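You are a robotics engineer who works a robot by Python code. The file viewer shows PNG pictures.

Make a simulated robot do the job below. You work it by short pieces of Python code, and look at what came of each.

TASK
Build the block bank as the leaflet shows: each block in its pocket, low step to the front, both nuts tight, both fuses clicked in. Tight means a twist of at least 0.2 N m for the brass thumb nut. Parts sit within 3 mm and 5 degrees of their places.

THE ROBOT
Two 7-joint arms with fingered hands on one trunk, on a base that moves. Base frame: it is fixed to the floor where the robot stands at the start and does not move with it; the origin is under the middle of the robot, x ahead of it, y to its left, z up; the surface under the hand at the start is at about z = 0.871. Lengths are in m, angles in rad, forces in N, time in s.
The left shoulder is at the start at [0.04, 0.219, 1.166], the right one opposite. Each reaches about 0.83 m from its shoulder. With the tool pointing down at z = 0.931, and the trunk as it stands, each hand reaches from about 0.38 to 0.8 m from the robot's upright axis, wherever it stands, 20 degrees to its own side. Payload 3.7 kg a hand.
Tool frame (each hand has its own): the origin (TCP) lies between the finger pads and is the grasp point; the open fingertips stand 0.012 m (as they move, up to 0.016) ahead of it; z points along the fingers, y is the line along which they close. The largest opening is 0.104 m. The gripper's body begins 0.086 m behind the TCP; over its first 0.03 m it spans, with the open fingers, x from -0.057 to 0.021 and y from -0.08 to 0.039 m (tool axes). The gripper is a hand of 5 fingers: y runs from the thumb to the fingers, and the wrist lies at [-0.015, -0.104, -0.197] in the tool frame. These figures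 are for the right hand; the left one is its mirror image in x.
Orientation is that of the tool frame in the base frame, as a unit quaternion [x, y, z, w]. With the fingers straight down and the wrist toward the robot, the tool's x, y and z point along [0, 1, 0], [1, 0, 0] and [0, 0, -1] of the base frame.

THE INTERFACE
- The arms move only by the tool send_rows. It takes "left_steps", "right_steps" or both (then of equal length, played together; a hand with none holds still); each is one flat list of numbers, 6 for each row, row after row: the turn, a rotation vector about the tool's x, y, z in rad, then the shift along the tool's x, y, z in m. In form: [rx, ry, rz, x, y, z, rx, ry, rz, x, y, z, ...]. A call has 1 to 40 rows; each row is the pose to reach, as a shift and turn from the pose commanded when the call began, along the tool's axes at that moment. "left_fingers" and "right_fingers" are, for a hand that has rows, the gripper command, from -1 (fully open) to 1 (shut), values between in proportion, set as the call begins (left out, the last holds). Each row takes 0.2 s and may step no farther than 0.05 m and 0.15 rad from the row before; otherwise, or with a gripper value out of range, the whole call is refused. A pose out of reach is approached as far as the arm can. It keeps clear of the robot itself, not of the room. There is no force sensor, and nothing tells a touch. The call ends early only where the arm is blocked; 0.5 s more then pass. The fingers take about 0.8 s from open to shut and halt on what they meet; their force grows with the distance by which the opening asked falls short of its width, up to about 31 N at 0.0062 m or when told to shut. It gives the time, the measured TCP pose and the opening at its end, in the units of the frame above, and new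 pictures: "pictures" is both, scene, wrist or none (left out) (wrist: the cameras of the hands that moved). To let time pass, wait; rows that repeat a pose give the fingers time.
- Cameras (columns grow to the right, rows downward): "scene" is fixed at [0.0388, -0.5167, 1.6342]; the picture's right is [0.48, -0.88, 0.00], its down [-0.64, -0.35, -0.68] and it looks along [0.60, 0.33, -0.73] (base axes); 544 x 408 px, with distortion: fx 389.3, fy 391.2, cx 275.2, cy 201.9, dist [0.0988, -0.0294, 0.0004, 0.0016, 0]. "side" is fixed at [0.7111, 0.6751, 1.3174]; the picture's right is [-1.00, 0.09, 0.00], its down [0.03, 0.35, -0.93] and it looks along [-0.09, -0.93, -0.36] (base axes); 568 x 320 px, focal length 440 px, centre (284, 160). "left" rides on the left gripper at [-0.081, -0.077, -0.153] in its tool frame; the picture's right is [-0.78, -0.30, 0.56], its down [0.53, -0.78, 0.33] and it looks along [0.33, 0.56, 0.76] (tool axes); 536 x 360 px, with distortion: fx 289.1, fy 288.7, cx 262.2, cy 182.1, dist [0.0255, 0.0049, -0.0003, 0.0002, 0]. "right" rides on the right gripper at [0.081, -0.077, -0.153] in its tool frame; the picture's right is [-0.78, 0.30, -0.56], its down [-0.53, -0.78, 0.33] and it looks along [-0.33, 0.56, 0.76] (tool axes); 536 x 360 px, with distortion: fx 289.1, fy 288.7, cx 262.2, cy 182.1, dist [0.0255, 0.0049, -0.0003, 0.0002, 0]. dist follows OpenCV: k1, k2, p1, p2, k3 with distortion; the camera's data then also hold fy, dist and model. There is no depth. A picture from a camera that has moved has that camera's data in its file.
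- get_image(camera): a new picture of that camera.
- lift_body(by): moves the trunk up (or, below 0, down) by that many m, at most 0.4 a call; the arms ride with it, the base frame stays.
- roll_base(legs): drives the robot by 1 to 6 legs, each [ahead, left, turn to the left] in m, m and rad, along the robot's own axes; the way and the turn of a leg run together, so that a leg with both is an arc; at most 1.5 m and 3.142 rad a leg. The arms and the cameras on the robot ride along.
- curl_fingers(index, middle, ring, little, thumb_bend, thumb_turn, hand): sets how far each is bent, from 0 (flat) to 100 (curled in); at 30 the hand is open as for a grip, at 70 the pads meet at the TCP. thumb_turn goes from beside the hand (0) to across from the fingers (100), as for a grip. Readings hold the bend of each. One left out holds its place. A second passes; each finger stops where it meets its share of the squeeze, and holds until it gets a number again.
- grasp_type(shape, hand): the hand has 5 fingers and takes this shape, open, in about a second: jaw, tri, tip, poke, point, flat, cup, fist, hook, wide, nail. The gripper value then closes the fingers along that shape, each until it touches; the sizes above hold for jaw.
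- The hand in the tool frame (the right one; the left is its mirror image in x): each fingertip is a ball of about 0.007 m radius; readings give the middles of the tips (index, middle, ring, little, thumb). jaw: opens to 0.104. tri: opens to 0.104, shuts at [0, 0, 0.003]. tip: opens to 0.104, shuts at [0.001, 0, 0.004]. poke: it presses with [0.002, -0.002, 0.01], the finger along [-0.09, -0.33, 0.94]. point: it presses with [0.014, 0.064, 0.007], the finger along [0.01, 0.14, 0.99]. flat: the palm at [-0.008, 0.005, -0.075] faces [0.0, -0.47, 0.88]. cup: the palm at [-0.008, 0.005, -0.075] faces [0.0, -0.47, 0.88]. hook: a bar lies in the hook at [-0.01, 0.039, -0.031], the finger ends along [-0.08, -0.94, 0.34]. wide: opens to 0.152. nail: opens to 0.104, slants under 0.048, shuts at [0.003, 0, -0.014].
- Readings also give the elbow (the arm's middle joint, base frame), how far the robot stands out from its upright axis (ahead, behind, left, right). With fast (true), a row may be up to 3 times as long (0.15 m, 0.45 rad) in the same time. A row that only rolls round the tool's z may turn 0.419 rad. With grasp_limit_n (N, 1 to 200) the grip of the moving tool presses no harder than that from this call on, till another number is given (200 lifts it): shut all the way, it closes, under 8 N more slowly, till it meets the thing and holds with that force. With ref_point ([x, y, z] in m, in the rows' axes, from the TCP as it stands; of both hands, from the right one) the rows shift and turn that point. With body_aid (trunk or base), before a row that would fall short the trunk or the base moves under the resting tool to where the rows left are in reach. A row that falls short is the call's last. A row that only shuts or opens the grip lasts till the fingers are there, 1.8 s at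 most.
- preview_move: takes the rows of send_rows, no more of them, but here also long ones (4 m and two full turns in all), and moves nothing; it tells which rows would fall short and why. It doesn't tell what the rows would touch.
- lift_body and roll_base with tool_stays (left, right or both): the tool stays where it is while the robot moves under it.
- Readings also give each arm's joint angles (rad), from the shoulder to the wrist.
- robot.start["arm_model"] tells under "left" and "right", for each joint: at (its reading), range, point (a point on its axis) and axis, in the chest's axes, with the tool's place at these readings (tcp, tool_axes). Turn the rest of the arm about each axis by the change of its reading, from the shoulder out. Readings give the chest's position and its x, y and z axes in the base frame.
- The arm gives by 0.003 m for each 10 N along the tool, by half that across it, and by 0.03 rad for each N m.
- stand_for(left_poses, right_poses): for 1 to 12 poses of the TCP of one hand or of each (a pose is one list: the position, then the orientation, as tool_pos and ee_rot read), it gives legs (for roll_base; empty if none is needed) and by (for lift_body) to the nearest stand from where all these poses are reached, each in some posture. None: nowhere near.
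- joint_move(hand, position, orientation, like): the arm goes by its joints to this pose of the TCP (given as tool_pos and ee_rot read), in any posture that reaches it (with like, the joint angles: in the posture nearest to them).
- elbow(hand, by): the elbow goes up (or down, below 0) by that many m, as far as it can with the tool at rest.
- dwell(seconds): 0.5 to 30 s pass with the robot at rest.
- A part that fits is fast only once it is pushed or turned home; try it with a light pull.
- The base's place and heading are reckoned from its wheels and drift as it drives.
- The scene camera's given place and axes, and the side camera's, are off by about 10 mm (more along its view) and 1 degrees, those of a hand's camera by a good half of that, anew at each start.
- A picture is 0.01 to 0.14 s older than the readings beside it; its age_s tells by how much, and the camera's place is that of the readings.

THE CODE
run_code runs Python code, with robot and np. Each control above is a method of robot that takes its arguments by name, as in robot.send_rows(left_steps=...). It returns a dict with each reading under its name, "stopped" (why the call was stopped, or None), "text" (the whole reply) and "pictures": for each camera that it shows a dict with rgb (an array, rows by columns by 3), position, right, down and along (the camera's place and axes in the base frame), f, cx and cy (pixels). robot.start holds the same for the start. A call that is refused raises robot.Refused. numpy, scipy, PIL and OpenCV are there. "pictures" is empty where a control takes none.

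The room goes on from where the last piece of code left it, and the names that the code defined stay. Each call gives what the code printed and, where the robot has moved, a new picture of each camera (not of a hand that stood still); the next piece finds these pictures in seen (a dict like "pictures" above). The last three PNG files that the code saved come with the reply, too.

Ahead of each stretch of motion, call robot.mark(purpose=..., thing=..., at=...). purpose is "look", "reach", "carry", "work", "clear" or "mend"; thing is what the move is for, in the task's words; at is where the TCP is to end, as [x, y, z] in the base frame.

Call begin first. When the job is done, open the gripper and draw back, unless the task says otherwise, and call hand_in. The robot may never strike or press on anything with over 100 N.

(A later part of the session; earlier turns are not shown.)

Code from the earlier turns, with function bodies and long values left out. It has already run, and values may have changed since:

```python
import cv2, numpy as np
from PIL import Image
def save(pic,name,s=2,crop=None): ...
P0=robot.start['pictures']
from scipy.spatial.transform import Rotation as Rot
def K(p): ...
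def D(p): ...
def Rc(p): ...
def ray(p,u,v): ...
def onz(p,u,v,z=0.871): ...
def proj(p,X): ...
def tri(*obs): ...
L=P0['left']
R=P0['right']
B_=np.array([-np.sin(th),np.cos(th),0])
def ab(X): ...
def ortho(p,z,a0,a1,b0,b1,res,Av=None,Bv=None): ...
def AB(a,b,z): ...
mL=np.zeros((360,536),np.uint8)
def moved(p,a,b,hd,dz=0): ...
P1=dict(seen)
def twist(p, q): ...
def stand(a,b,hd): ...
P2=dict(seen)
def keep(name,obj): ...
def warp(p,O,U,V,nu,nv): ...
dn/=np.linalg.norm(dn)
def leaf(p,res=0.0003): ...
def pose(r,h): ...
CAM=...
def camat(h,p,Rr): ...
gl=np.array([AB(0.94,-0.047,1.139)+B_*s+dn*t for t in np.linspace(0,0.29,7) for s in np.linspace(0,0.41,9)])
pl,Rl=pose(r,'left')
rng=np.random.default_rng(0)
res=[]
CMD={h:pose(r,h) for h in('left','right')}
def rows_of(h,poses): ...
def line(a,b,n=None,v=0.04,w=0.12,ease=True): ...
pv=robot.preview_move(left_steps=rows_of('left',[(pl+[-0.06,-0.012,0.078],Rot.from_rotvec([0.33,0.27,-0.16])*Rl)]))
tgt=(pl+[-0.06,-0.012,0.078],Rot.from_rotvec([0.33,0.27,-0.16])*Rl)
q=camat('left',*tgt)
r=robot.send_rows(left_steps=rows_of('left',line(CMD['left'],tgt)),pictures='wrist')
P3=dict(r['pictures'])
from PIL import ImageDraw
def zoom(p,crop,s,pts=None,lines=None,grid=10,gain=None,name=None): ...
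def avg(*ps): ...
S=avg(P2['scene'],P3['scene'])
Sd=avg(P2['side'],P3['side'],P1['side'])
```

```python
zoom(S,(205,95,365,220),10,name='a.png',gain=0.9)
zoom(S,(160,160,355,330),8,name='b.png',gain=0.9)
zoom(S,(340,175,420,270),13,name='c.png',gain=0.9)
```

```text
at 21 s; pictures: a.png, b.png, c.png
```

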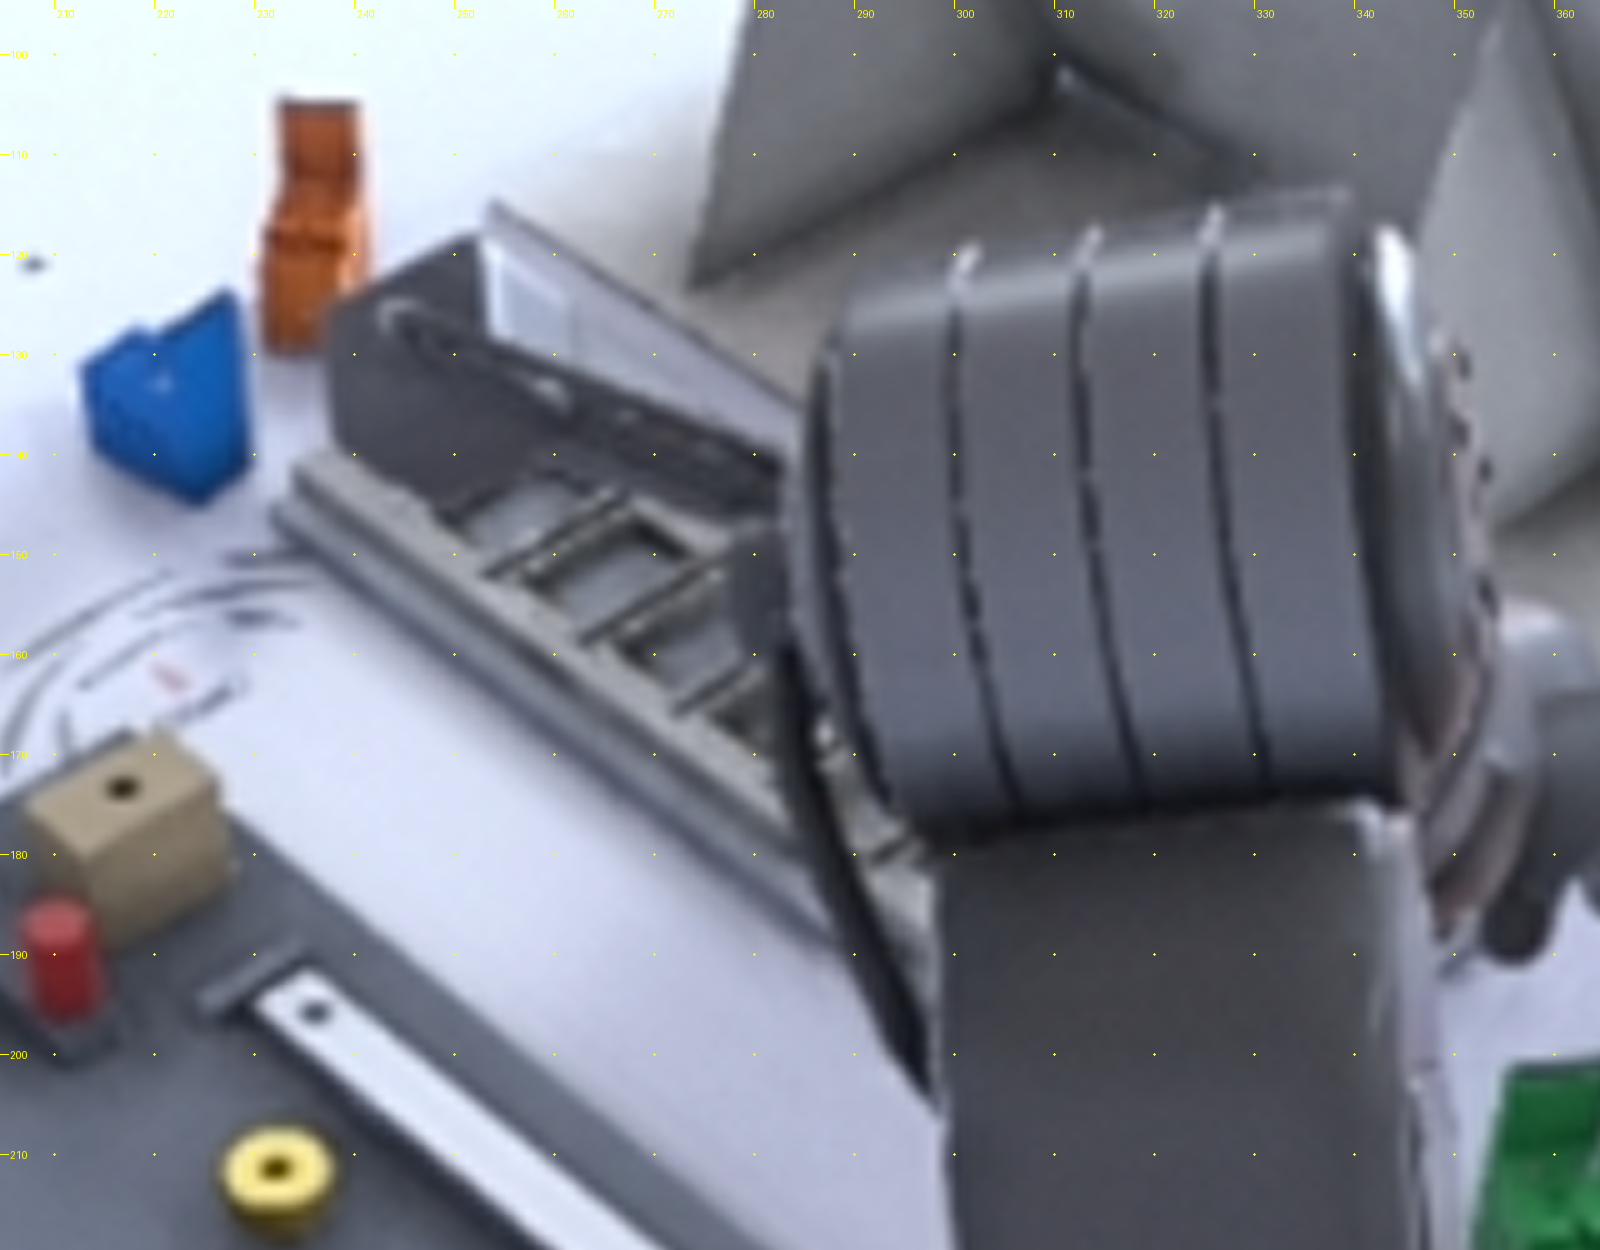

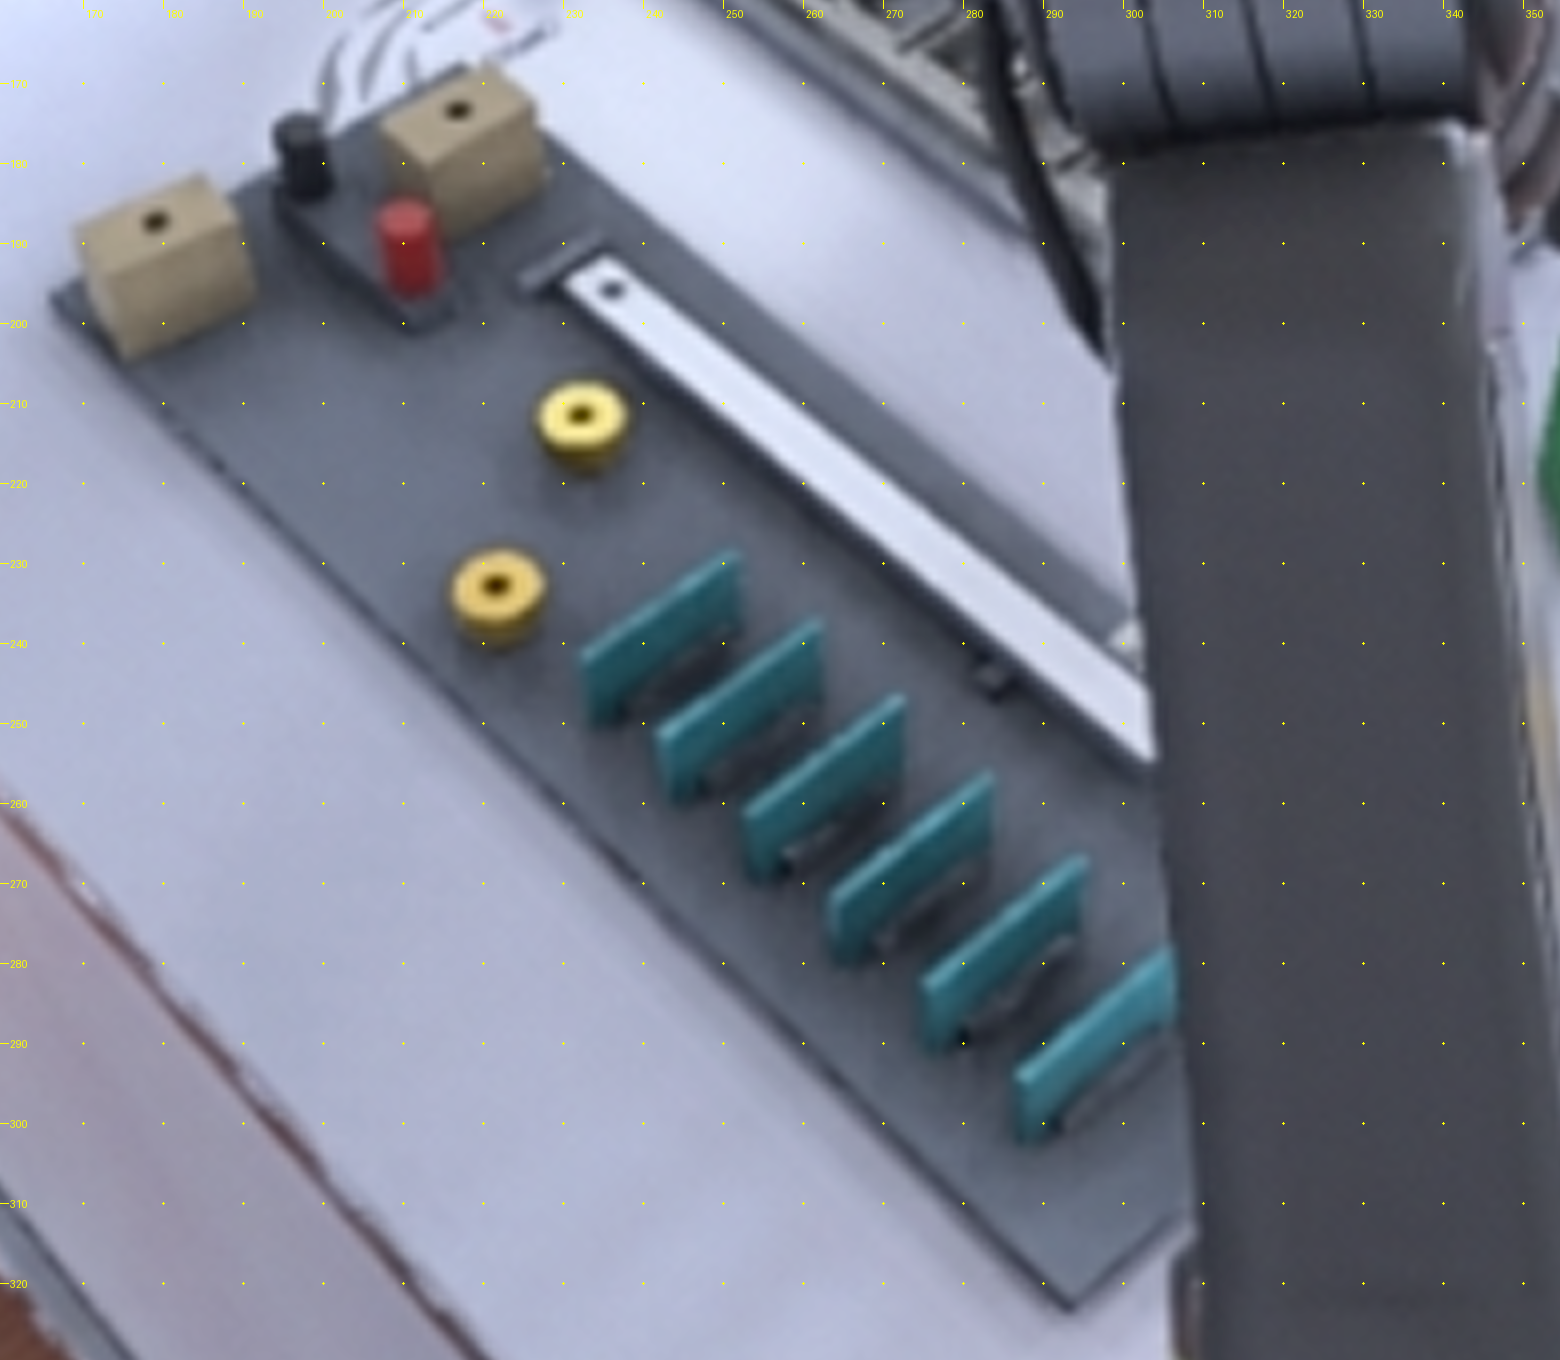

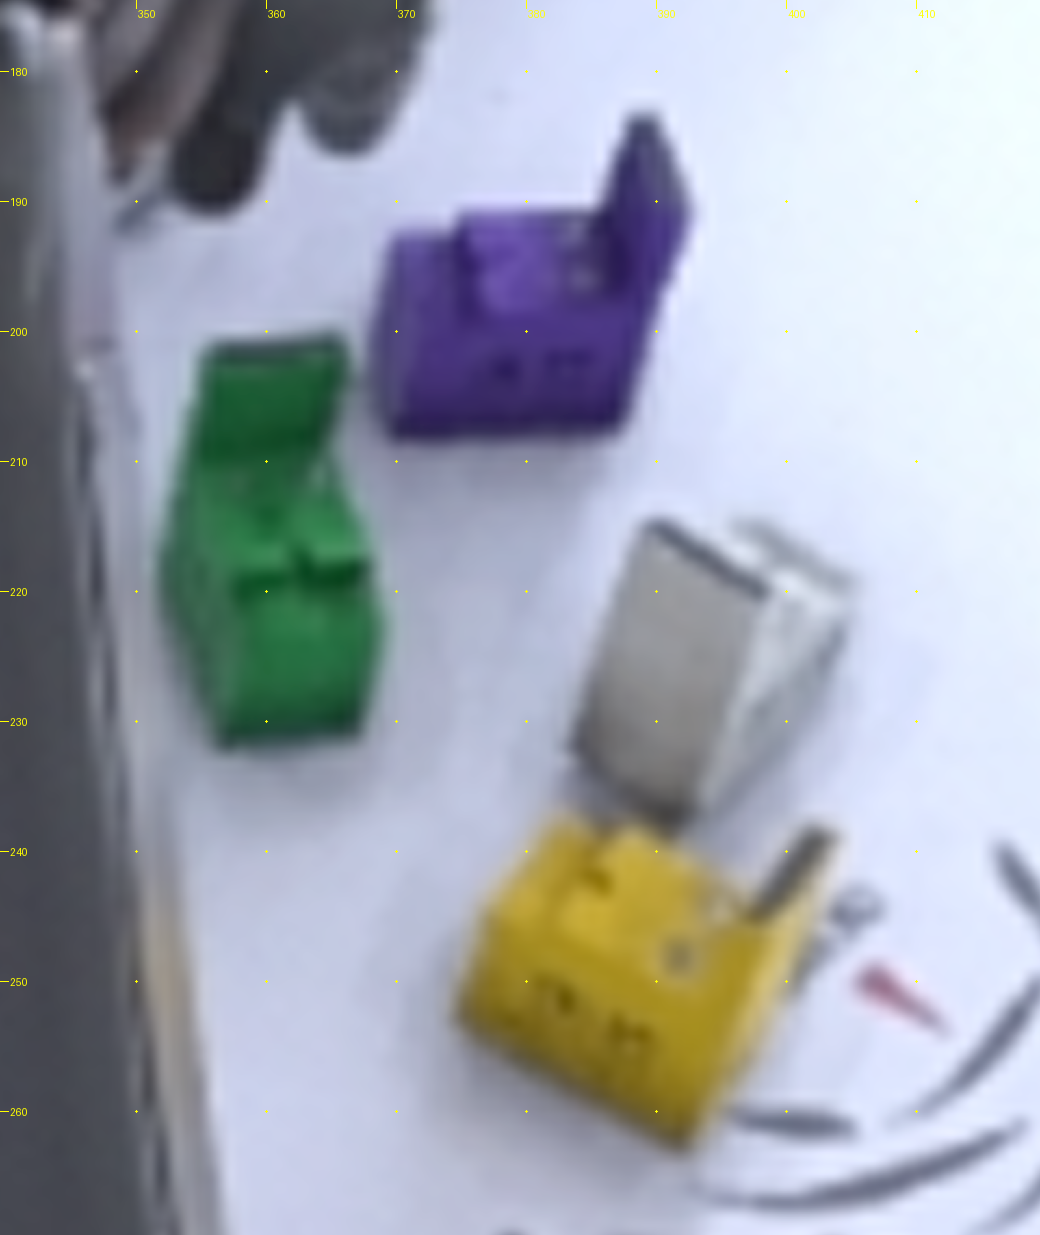

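```python
zoom(L,(215,0,536,175),5,name='a.png',gain=0.9)
zoom(L,(315,150,536,315),7,name='b.png',gain=0.9)
zoom(R,(0,0,300,345),4.5,name='c.png',gain=0.9)
```

```text
at 21 s; pictures: a.png, b.png, c.png
```

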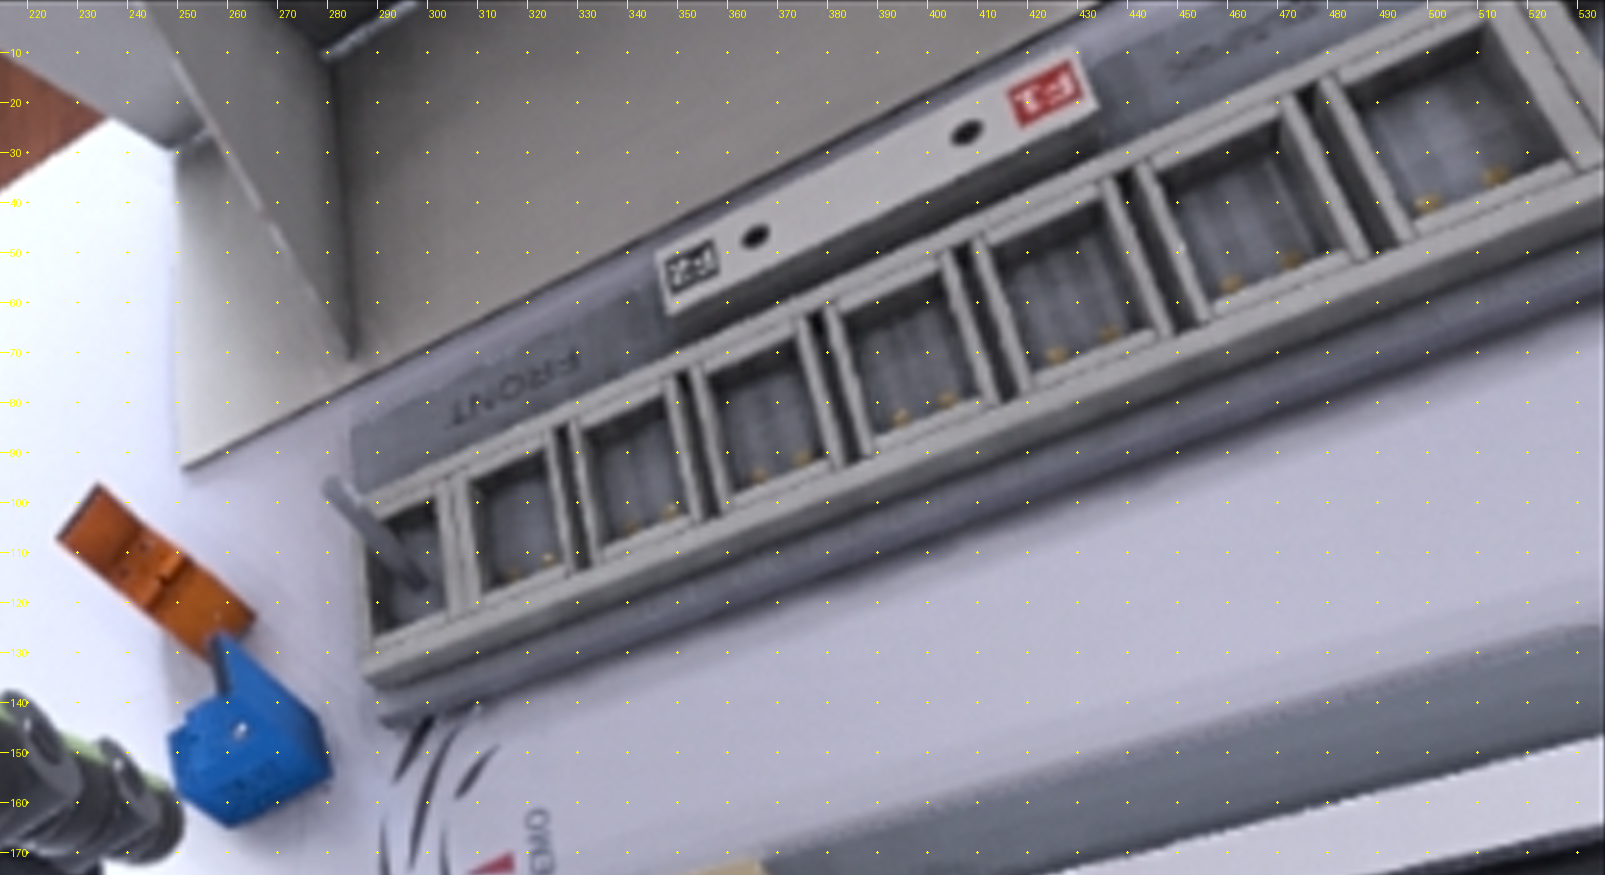

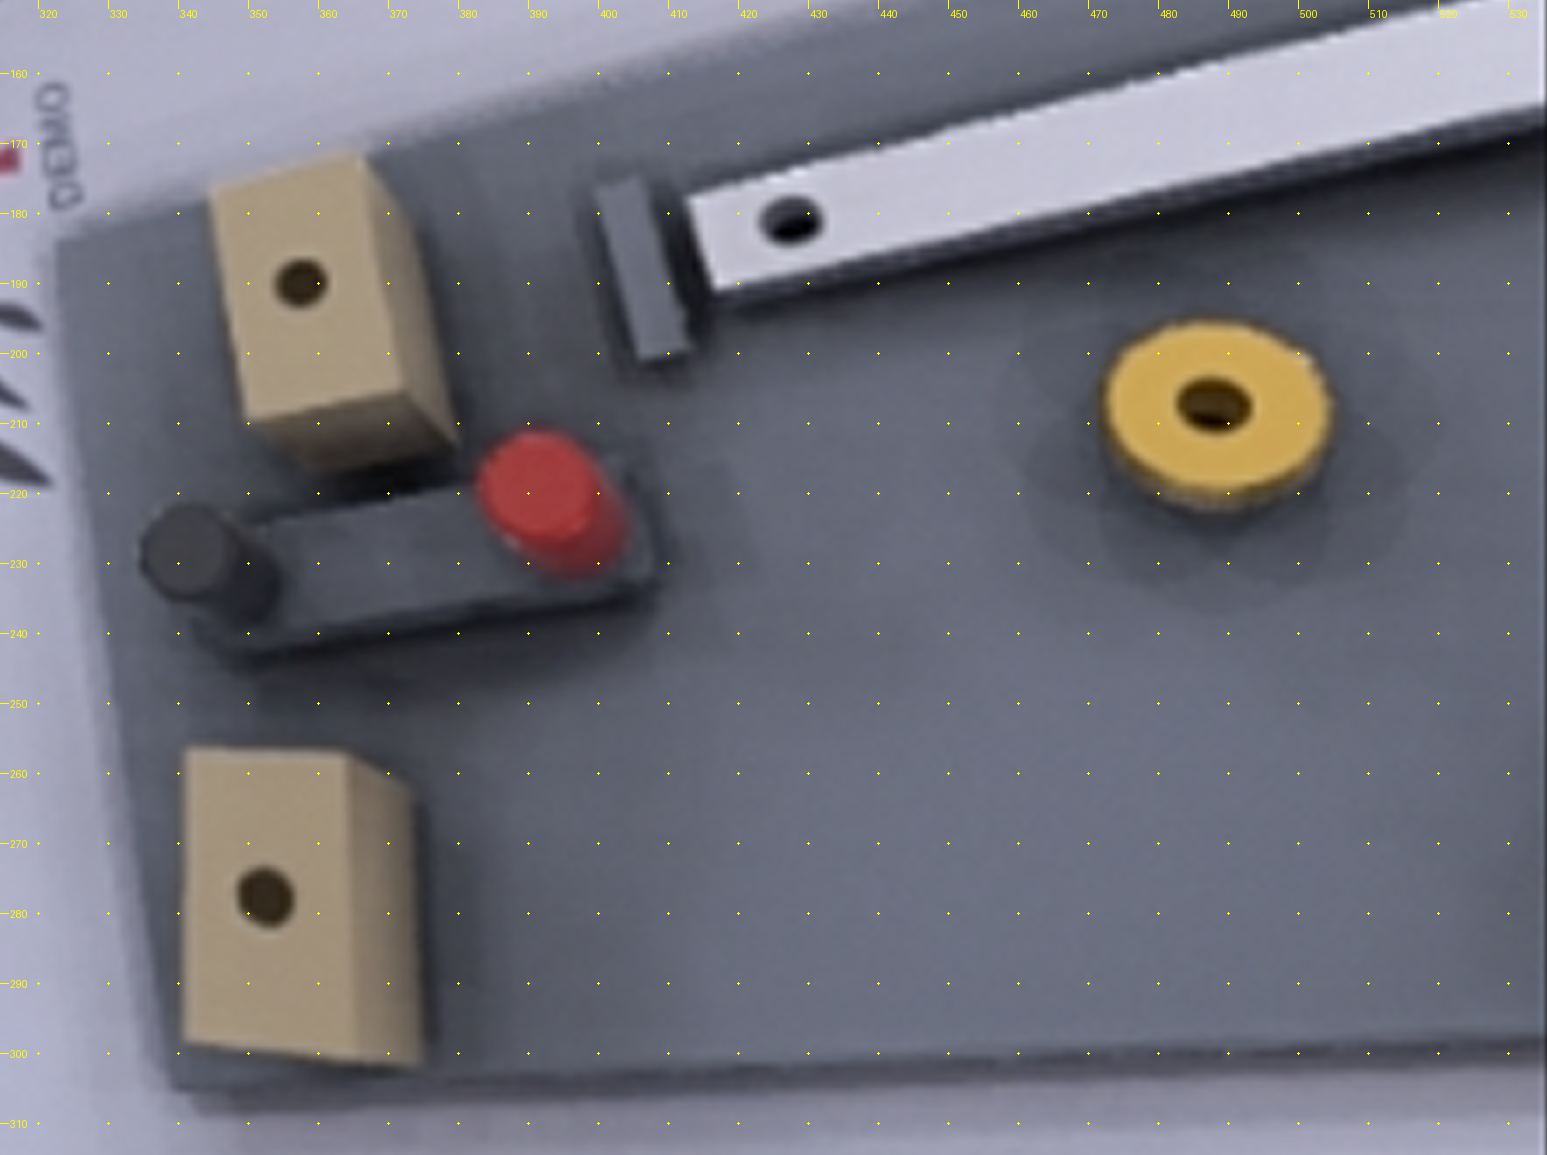

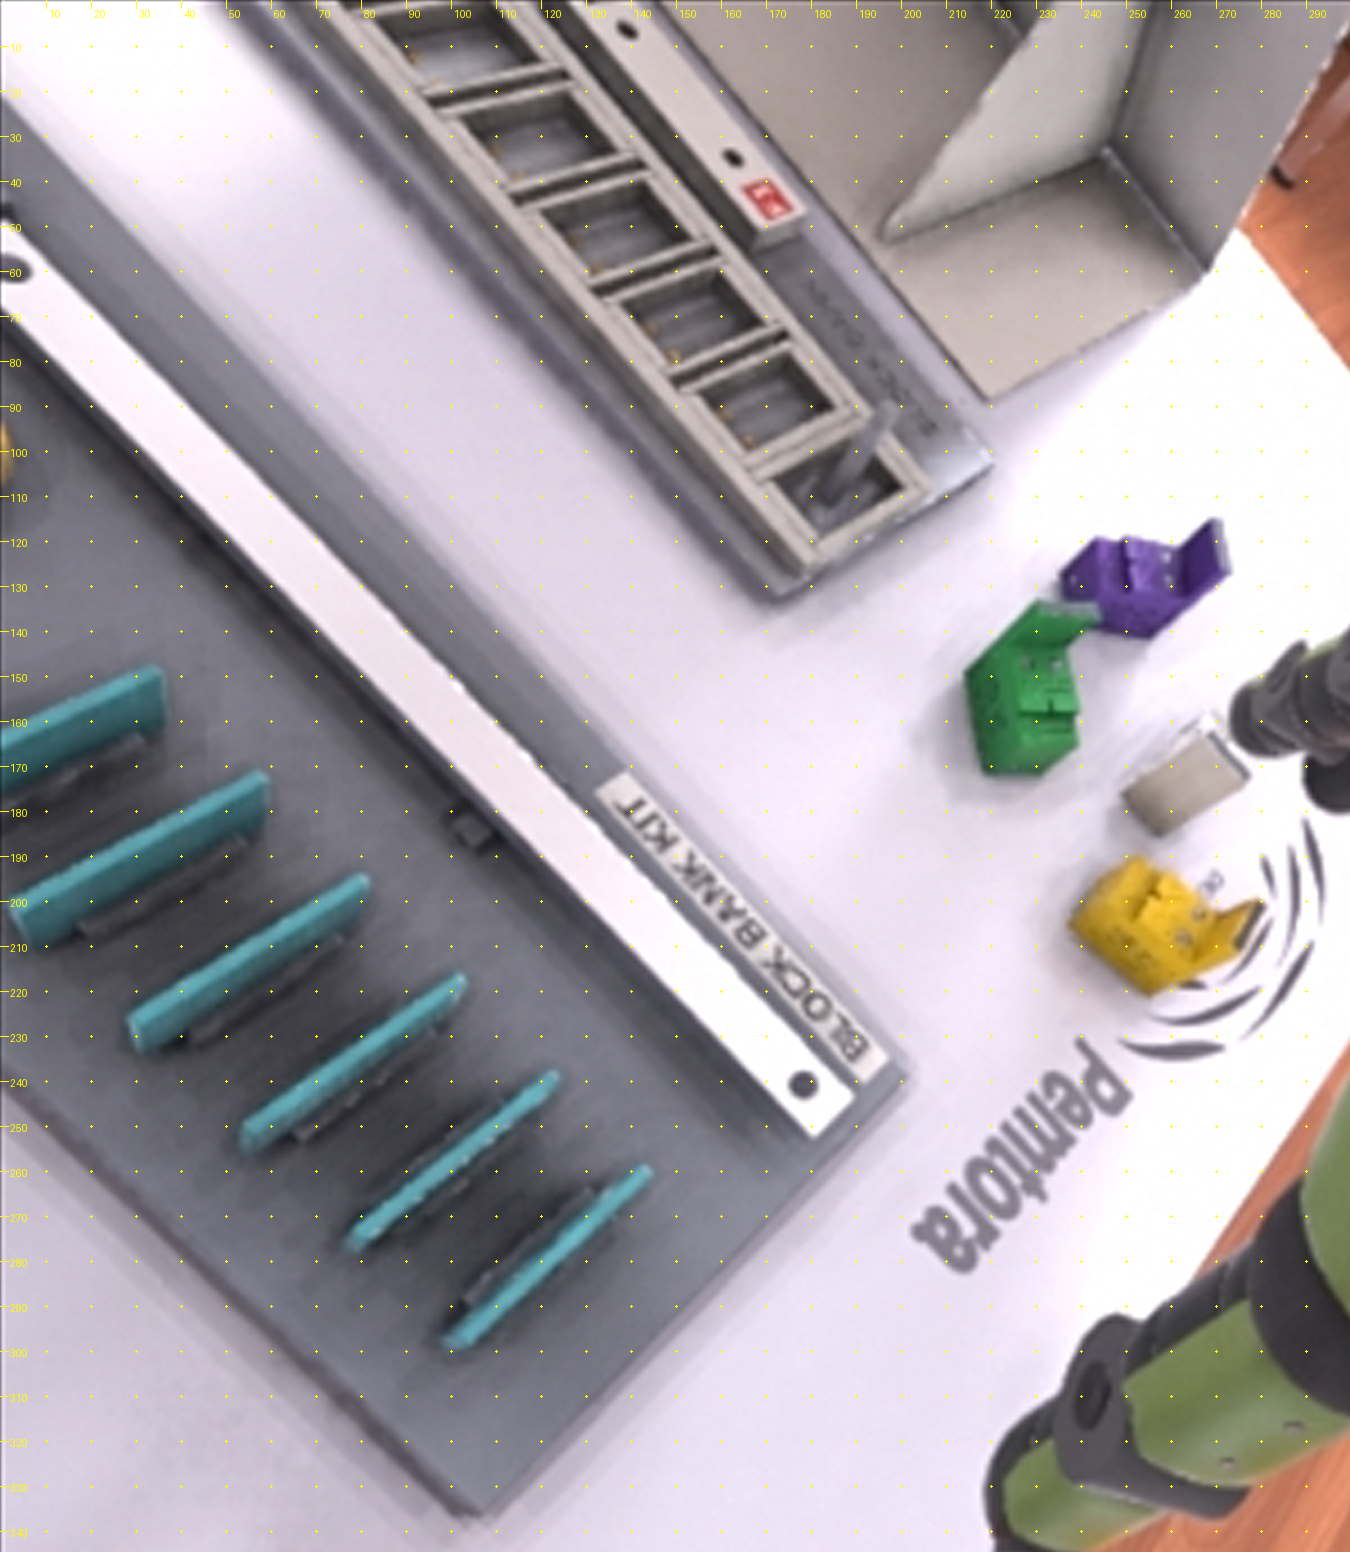

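```python
S=avg(P2['scene'],robot.get_image(camera='scene')['pictures']['scene']);Sd=avg(P2['side'],P0['side'],P1['side'])
zoom(Sd,(100,160,300,310),8,name='a.png',gain=0.8)
zoom(Sd,(195,125,410,285),7.5,name='b.png',gain=0.8)
zoom(S,(205,95,365,220),10,name='c.png',gain=0.9)
```

```text
at 21 s; pictures: a.png, b.png, c.png
```

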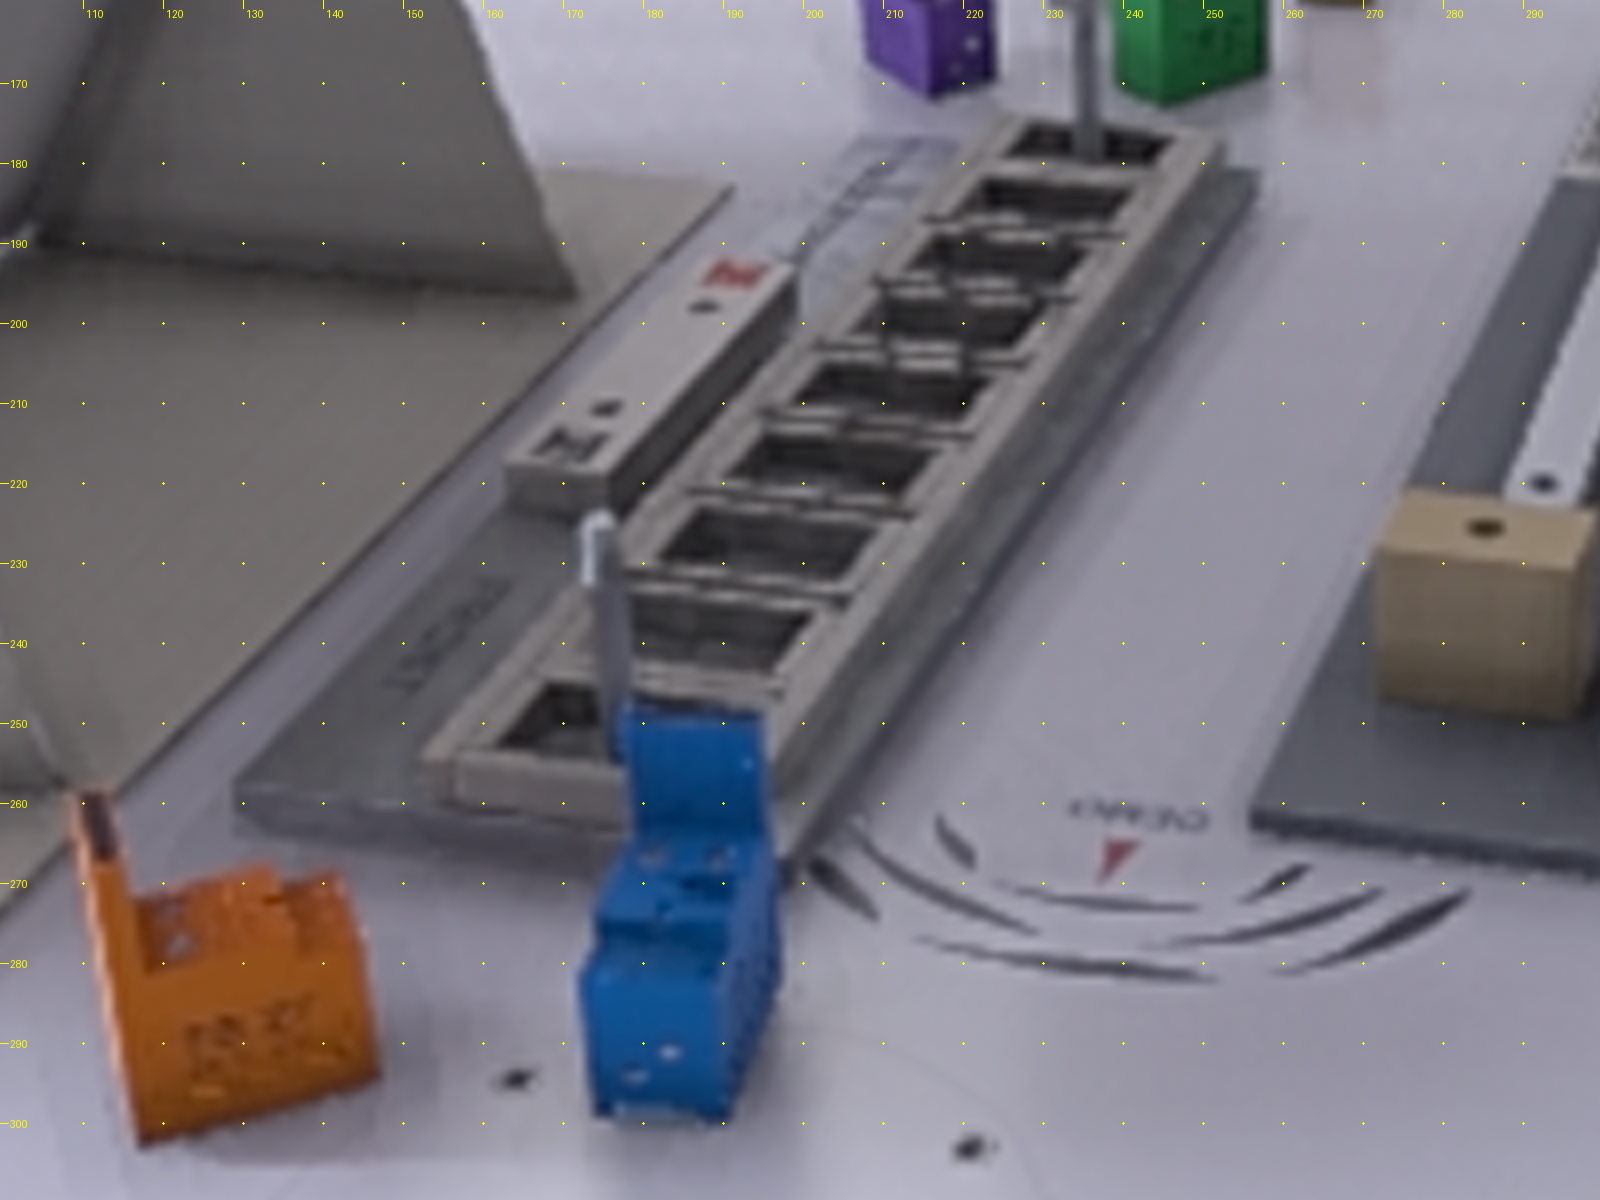

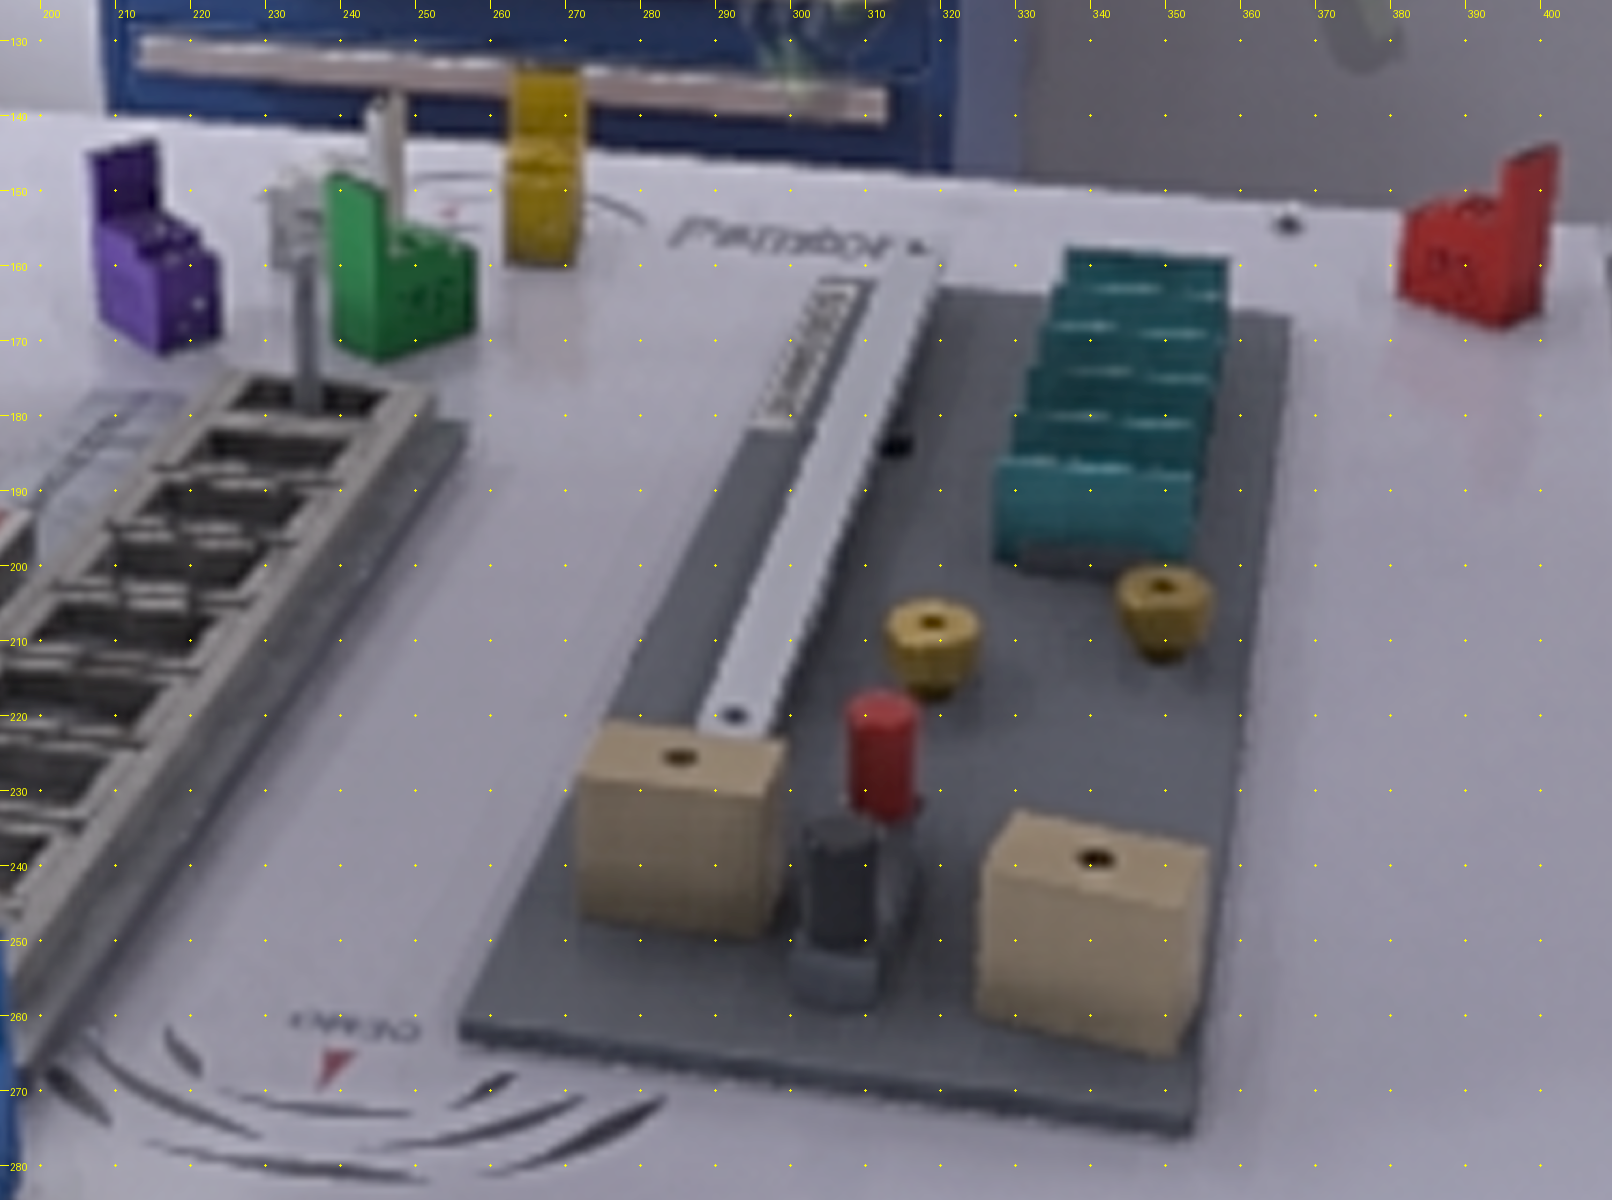

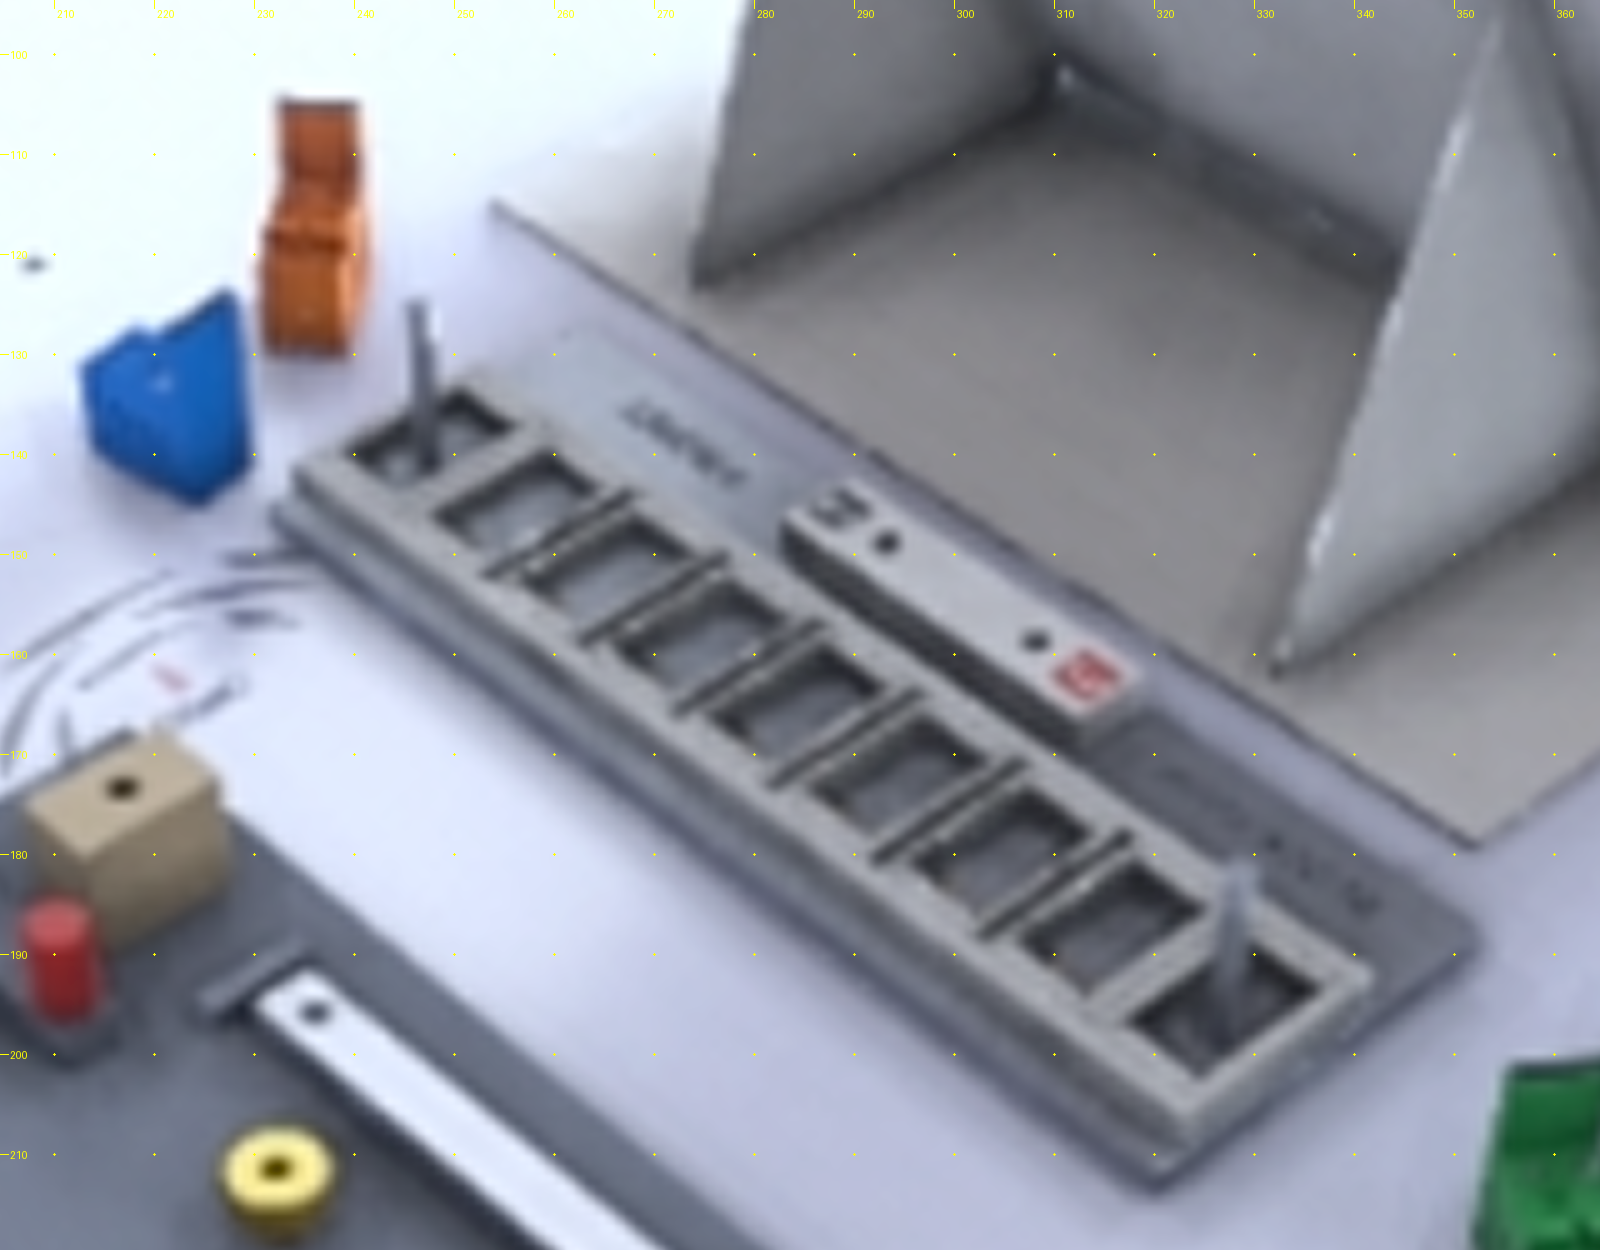

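```python
zoom(S,(255,220,375,380),9,name='a.png',gain=0.9)
```

```text
at 21 s; pictures: a.png
```

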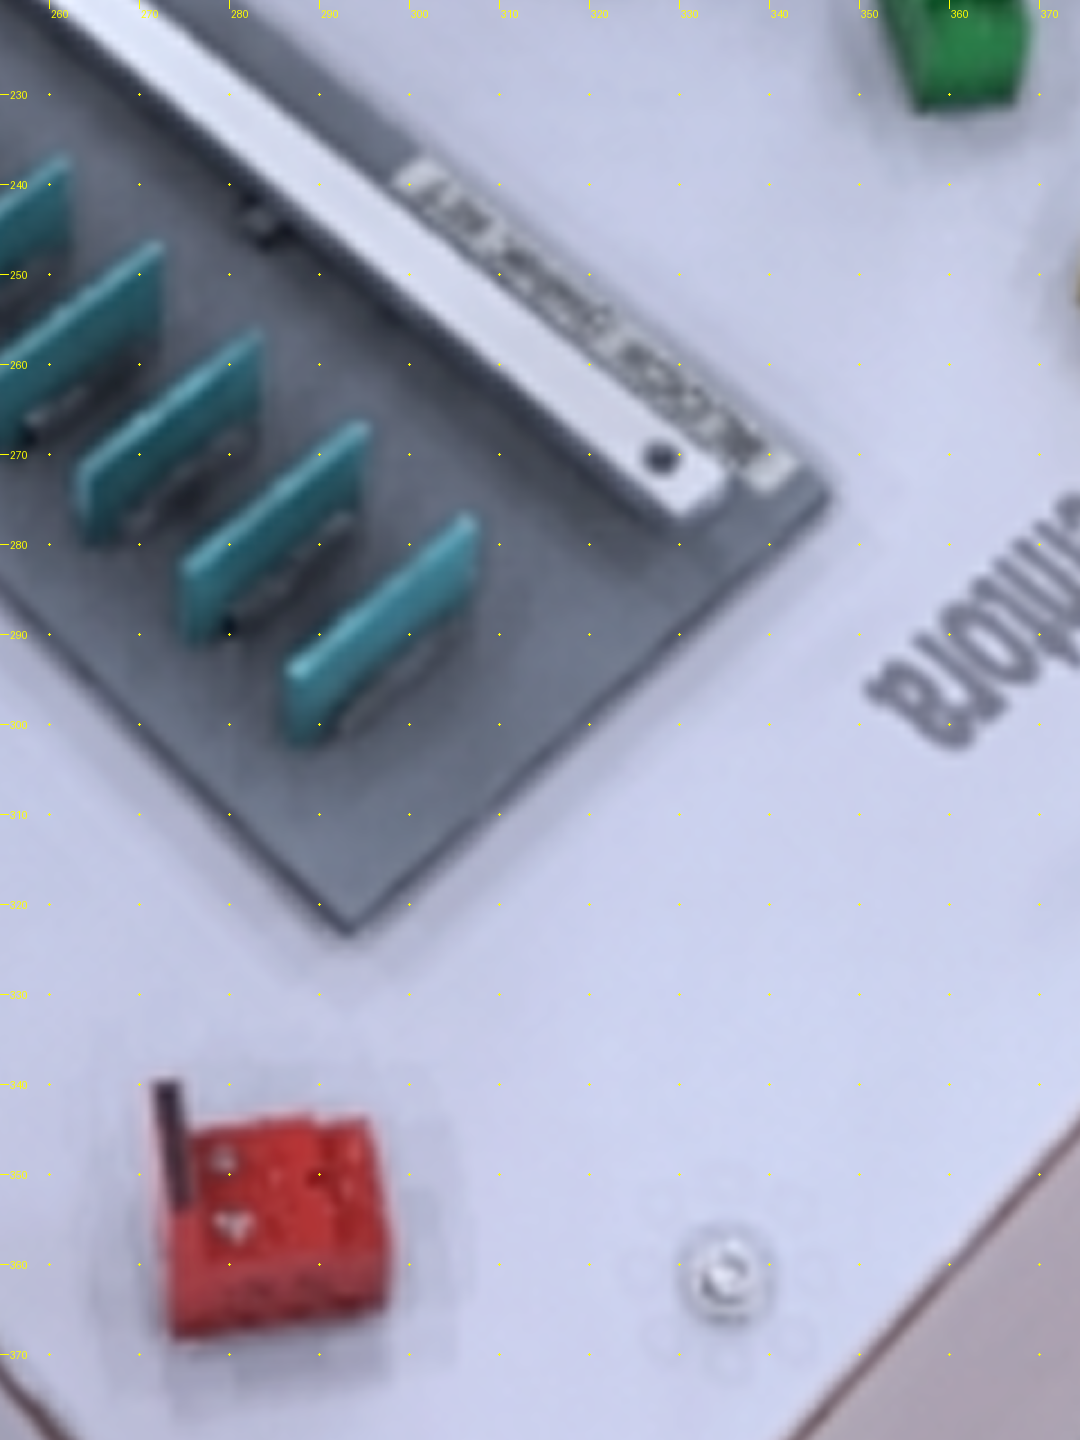

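```python
from scipy.optimize import least_squares
OBS={'S':dict(eb1=(216.8,173.3),eb2=(179.0,187.3),nut1=(232.2,211.3),nut2=(221.6,232.7),barL=(236.1,195.8),barR=(328.0,270.4),fr=(210.2,186.6),fb=(197.0,176.3),F2=(293.3,148.8),F1=(308.1,158.6),sL=(246.3,124.8),sR=(328.5,181.0),tNL=(166.3,196.8),tNR=(293.3,322.3),tFR=(346.3,274.0),dot1=(207.9,120.9),dot2=(201.3,147.5),D1n=(232.6,241.7),D1f=(251.5,228.8),D6n=(287.0,293.8),D6f=(306.7,277.3),D2n=(242.2,251.2),D2f=(261.9,237.3),bolt=(335,361),bFR=(352.3,188),bNR=(319.8,212)),
'Sd':dict(eb1=(285.3,225.5),eb2=(340.7,239.1),nut1=(319.0,207.6),nut2=(349.7,202.7),barL=(292.6,219.9),barR=(316.9,157.5),fr=(312.4,219.0),fb=(306.7,235.7),F2=(175.3,210.6),F1=(187.7,197.8),sL=(174.2,224.3),sR=(235.2,158.8),tFL=(255.9,260.6),tNL=(353.6,272.7),tNR=(366.8,166.8),dot1=(164.1,294.5),dot2=(220.7,303.0),D1f=(327.4,185.6),D1n=(353.8,187.4),D6f=(336.7,157.6),D6n=(358.6,159.0),bFL=(128.8,257.8),bolt=(366.4,154),bNR=(257,181)),
'L':dict(eb1=(357.5,190.0),eb2=(352.4,277.7),nut1=(488.0,207.4),barL=(427.6,181.1),fr=(391.5,219.0),fb=(341.4,228.4),F2=(365.6,46.7),F1=(407.8,26.0),sL=(281.3,95.8),tFL=(322.4,183.8),tNL=(339.0,305.4),dot1=(263.3,189.7),bFL=(284.7,84.8)),
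'R':dict(barL=(3,59.3),barR=(178.4,240.6),F2=(139.2,6.3),F1=(162.7,34.7),sR=(196.8,90.3),D6n=(98.8,298.7),D6f=(143.6,259.4),D1f=(35,148.2),D2n=(2.8,202),D2f=(58.3,171.3),tFR=(201.3,238.0),tNR=(105.5,337),bFR=(220.4,102),bNR=(172,131))}
cams0={'S':S,'Sd':Sd,'L':L,'R':R}
def adj(p,x):
    q=dict(p);q['position']=p['position']+x[:3];M=Rot.from_rotvec(x[3:6]).as_matrix()@Rot.from_matrix(Rc(p)).as_matrix()
    q['right'],q['down'],q['along']=M.T;return q
names=sorted({n for c in OBS.values() for n in c})
X0=np.array([tri(*[(cams0[c],*OBS[c][n]) for c in OBS if n in OBS[c]])[0] for n in names])
sig={'S':(0.01,0.017),'Sd':(0.01,0.017),'L':(0.004,0.01),'R':(0.004,0.01)}
def f(x,verbose=False):
    X=x[24:].reshape(-1,3);out=[]
    for i,c in enumerate(OBS):
        q=adj(cams0[c],x[6*i:6*i+6]);ns=list(OBS[c])
        e=proj(q,X[[names.index(n) for n in ns]])-np.array([OBS[c][n] for n in ns])
        if verbose:print(c,x[6*i:6*i+6],{n:tuple(np.round(ee,1).tolist()) for n,ee in zip(ns,e) if np.linalg.norm(ee)>0.6})
        out+=list(e.ravel()/0.4)+list(x[6*i:6*i+3]/sig[c][0])+list(x[6*i+3:6*i+6]/sig[c][1])
    g=lambda n:X[names.index(n)][2]
    out+=[(g('dot1')-0.871)/0.0005,(g('dot2')-0.871)/0.0005]
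    for a,b in[('tNL','tNR'),('tNR','tFR'),('tFL','tNL'),('eb1','eb2'),('nut1','nut2'),('barL','barR'),('fr','fb'),('F1','F2'),('sL','sR'),('D1n','D6n'),('D1f','D6f'),('D1n','D1f'),('bFL','bFR'),('bFR','bNR')]:out.append((g(a)-g(b))/0.0004)
    return np.array(out)
sol=least_squares(f,np.r_[np.zeros(24),X0.ravel()],loss='soft_l1');f(sol.x,True)
PT=dict(zip(names,sol.x[24:].reshape(-1,3)));CA={c:adj(cams0[c],sol.x[6*i:6*i+6]) for i,c in enumerate(OBS)}
for n in names:print(n,ab(PT[n]))
```

```text
S [ 0.0049  0.0042 -0.0047 -0.0004 -0.0038 -0.005 ] {'barR': (0.7, 1.6), 'fr': (0.1, 0.7), 'tNL': (-0.7, -0.2), 'tFR': (0.2, -0.7), 'dot1': (17.0, 13.3), 'D1f': (0.1, -0.6), 'D6n': (-1.0, 0.4), 'bFR': (-0.1, -0.6)}
Sd [ 0.008   0.0106  0.0047  0.0087  0.0009 -0.0106] {'barL': (-0.0, -0.9), 'barR': (-1.2, 3.7), 'dot1': (0.7, 0.6), 'D6n': (1.5, 0.0)}
L [-0.0006  0.0002 -0.0003 -0.0016 -0.001   0.001 ] {'dot1': (-2.3, -44.8), 'bFL': (0.2, 1.0)}
R [-0.0011 -0.0022 -0.0021  0.0113 -0.0087  0.0095] {}
D1f [ 0.5618 -0.0108  0.914 ]
D1n [ 0.5039 -0.0116  0.9142]
D2f [ 0.5629 -0.0454  0.9109]
D2n [ 0.5029 -0.0478  0.9156]
D6f [ 0.5606 -0.1917  0.9139]
D6n [ 0.5001 -0.1902  0.9143]
F1 [0.8539 0.0827 0.8973]
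F2 [0.8545 0.143  0.8973]
bFL [0.8719 0.296  0.8824]
bFR [ 0.8696 -0.0691  0.8824]
bNR [ 0.7403 -0.0679  0.8824]
barL [0.6153 0.1151 0.8915]
barR [ 0.6167 -0.2067  0.8919]
bolt [ 0.4873 -0.3376  0.8748]
dot1 [0.7709 0.3628 0.8712]
dot2 [0.6786 0.361  0.8709]
eb1 [0.614  0.1906 0.9192]
eb2 [0.5111 0.2149 0.9192]
fb [0.5695 0.2181 0.9204]
fr [0.5693 0.1595 0.9207]
nut1 [0.5687 0.0713 0.9006]
nut2 [0.508  0.0363 0.9006]
sL [0.7903 0.273  0.9453]
sR [ 0.7869 -0.0481  0.9452]
tFL [0.6541 0.25   0.878 ]
tFR [ 0.6511 -0.2308  0.878 ]
tNL [0.4842 0.2499 0.878 ]
tNR [ 0.4816 -0.231   0.878 ]
at 21 s; pictures: none, as the robot has not moved
```

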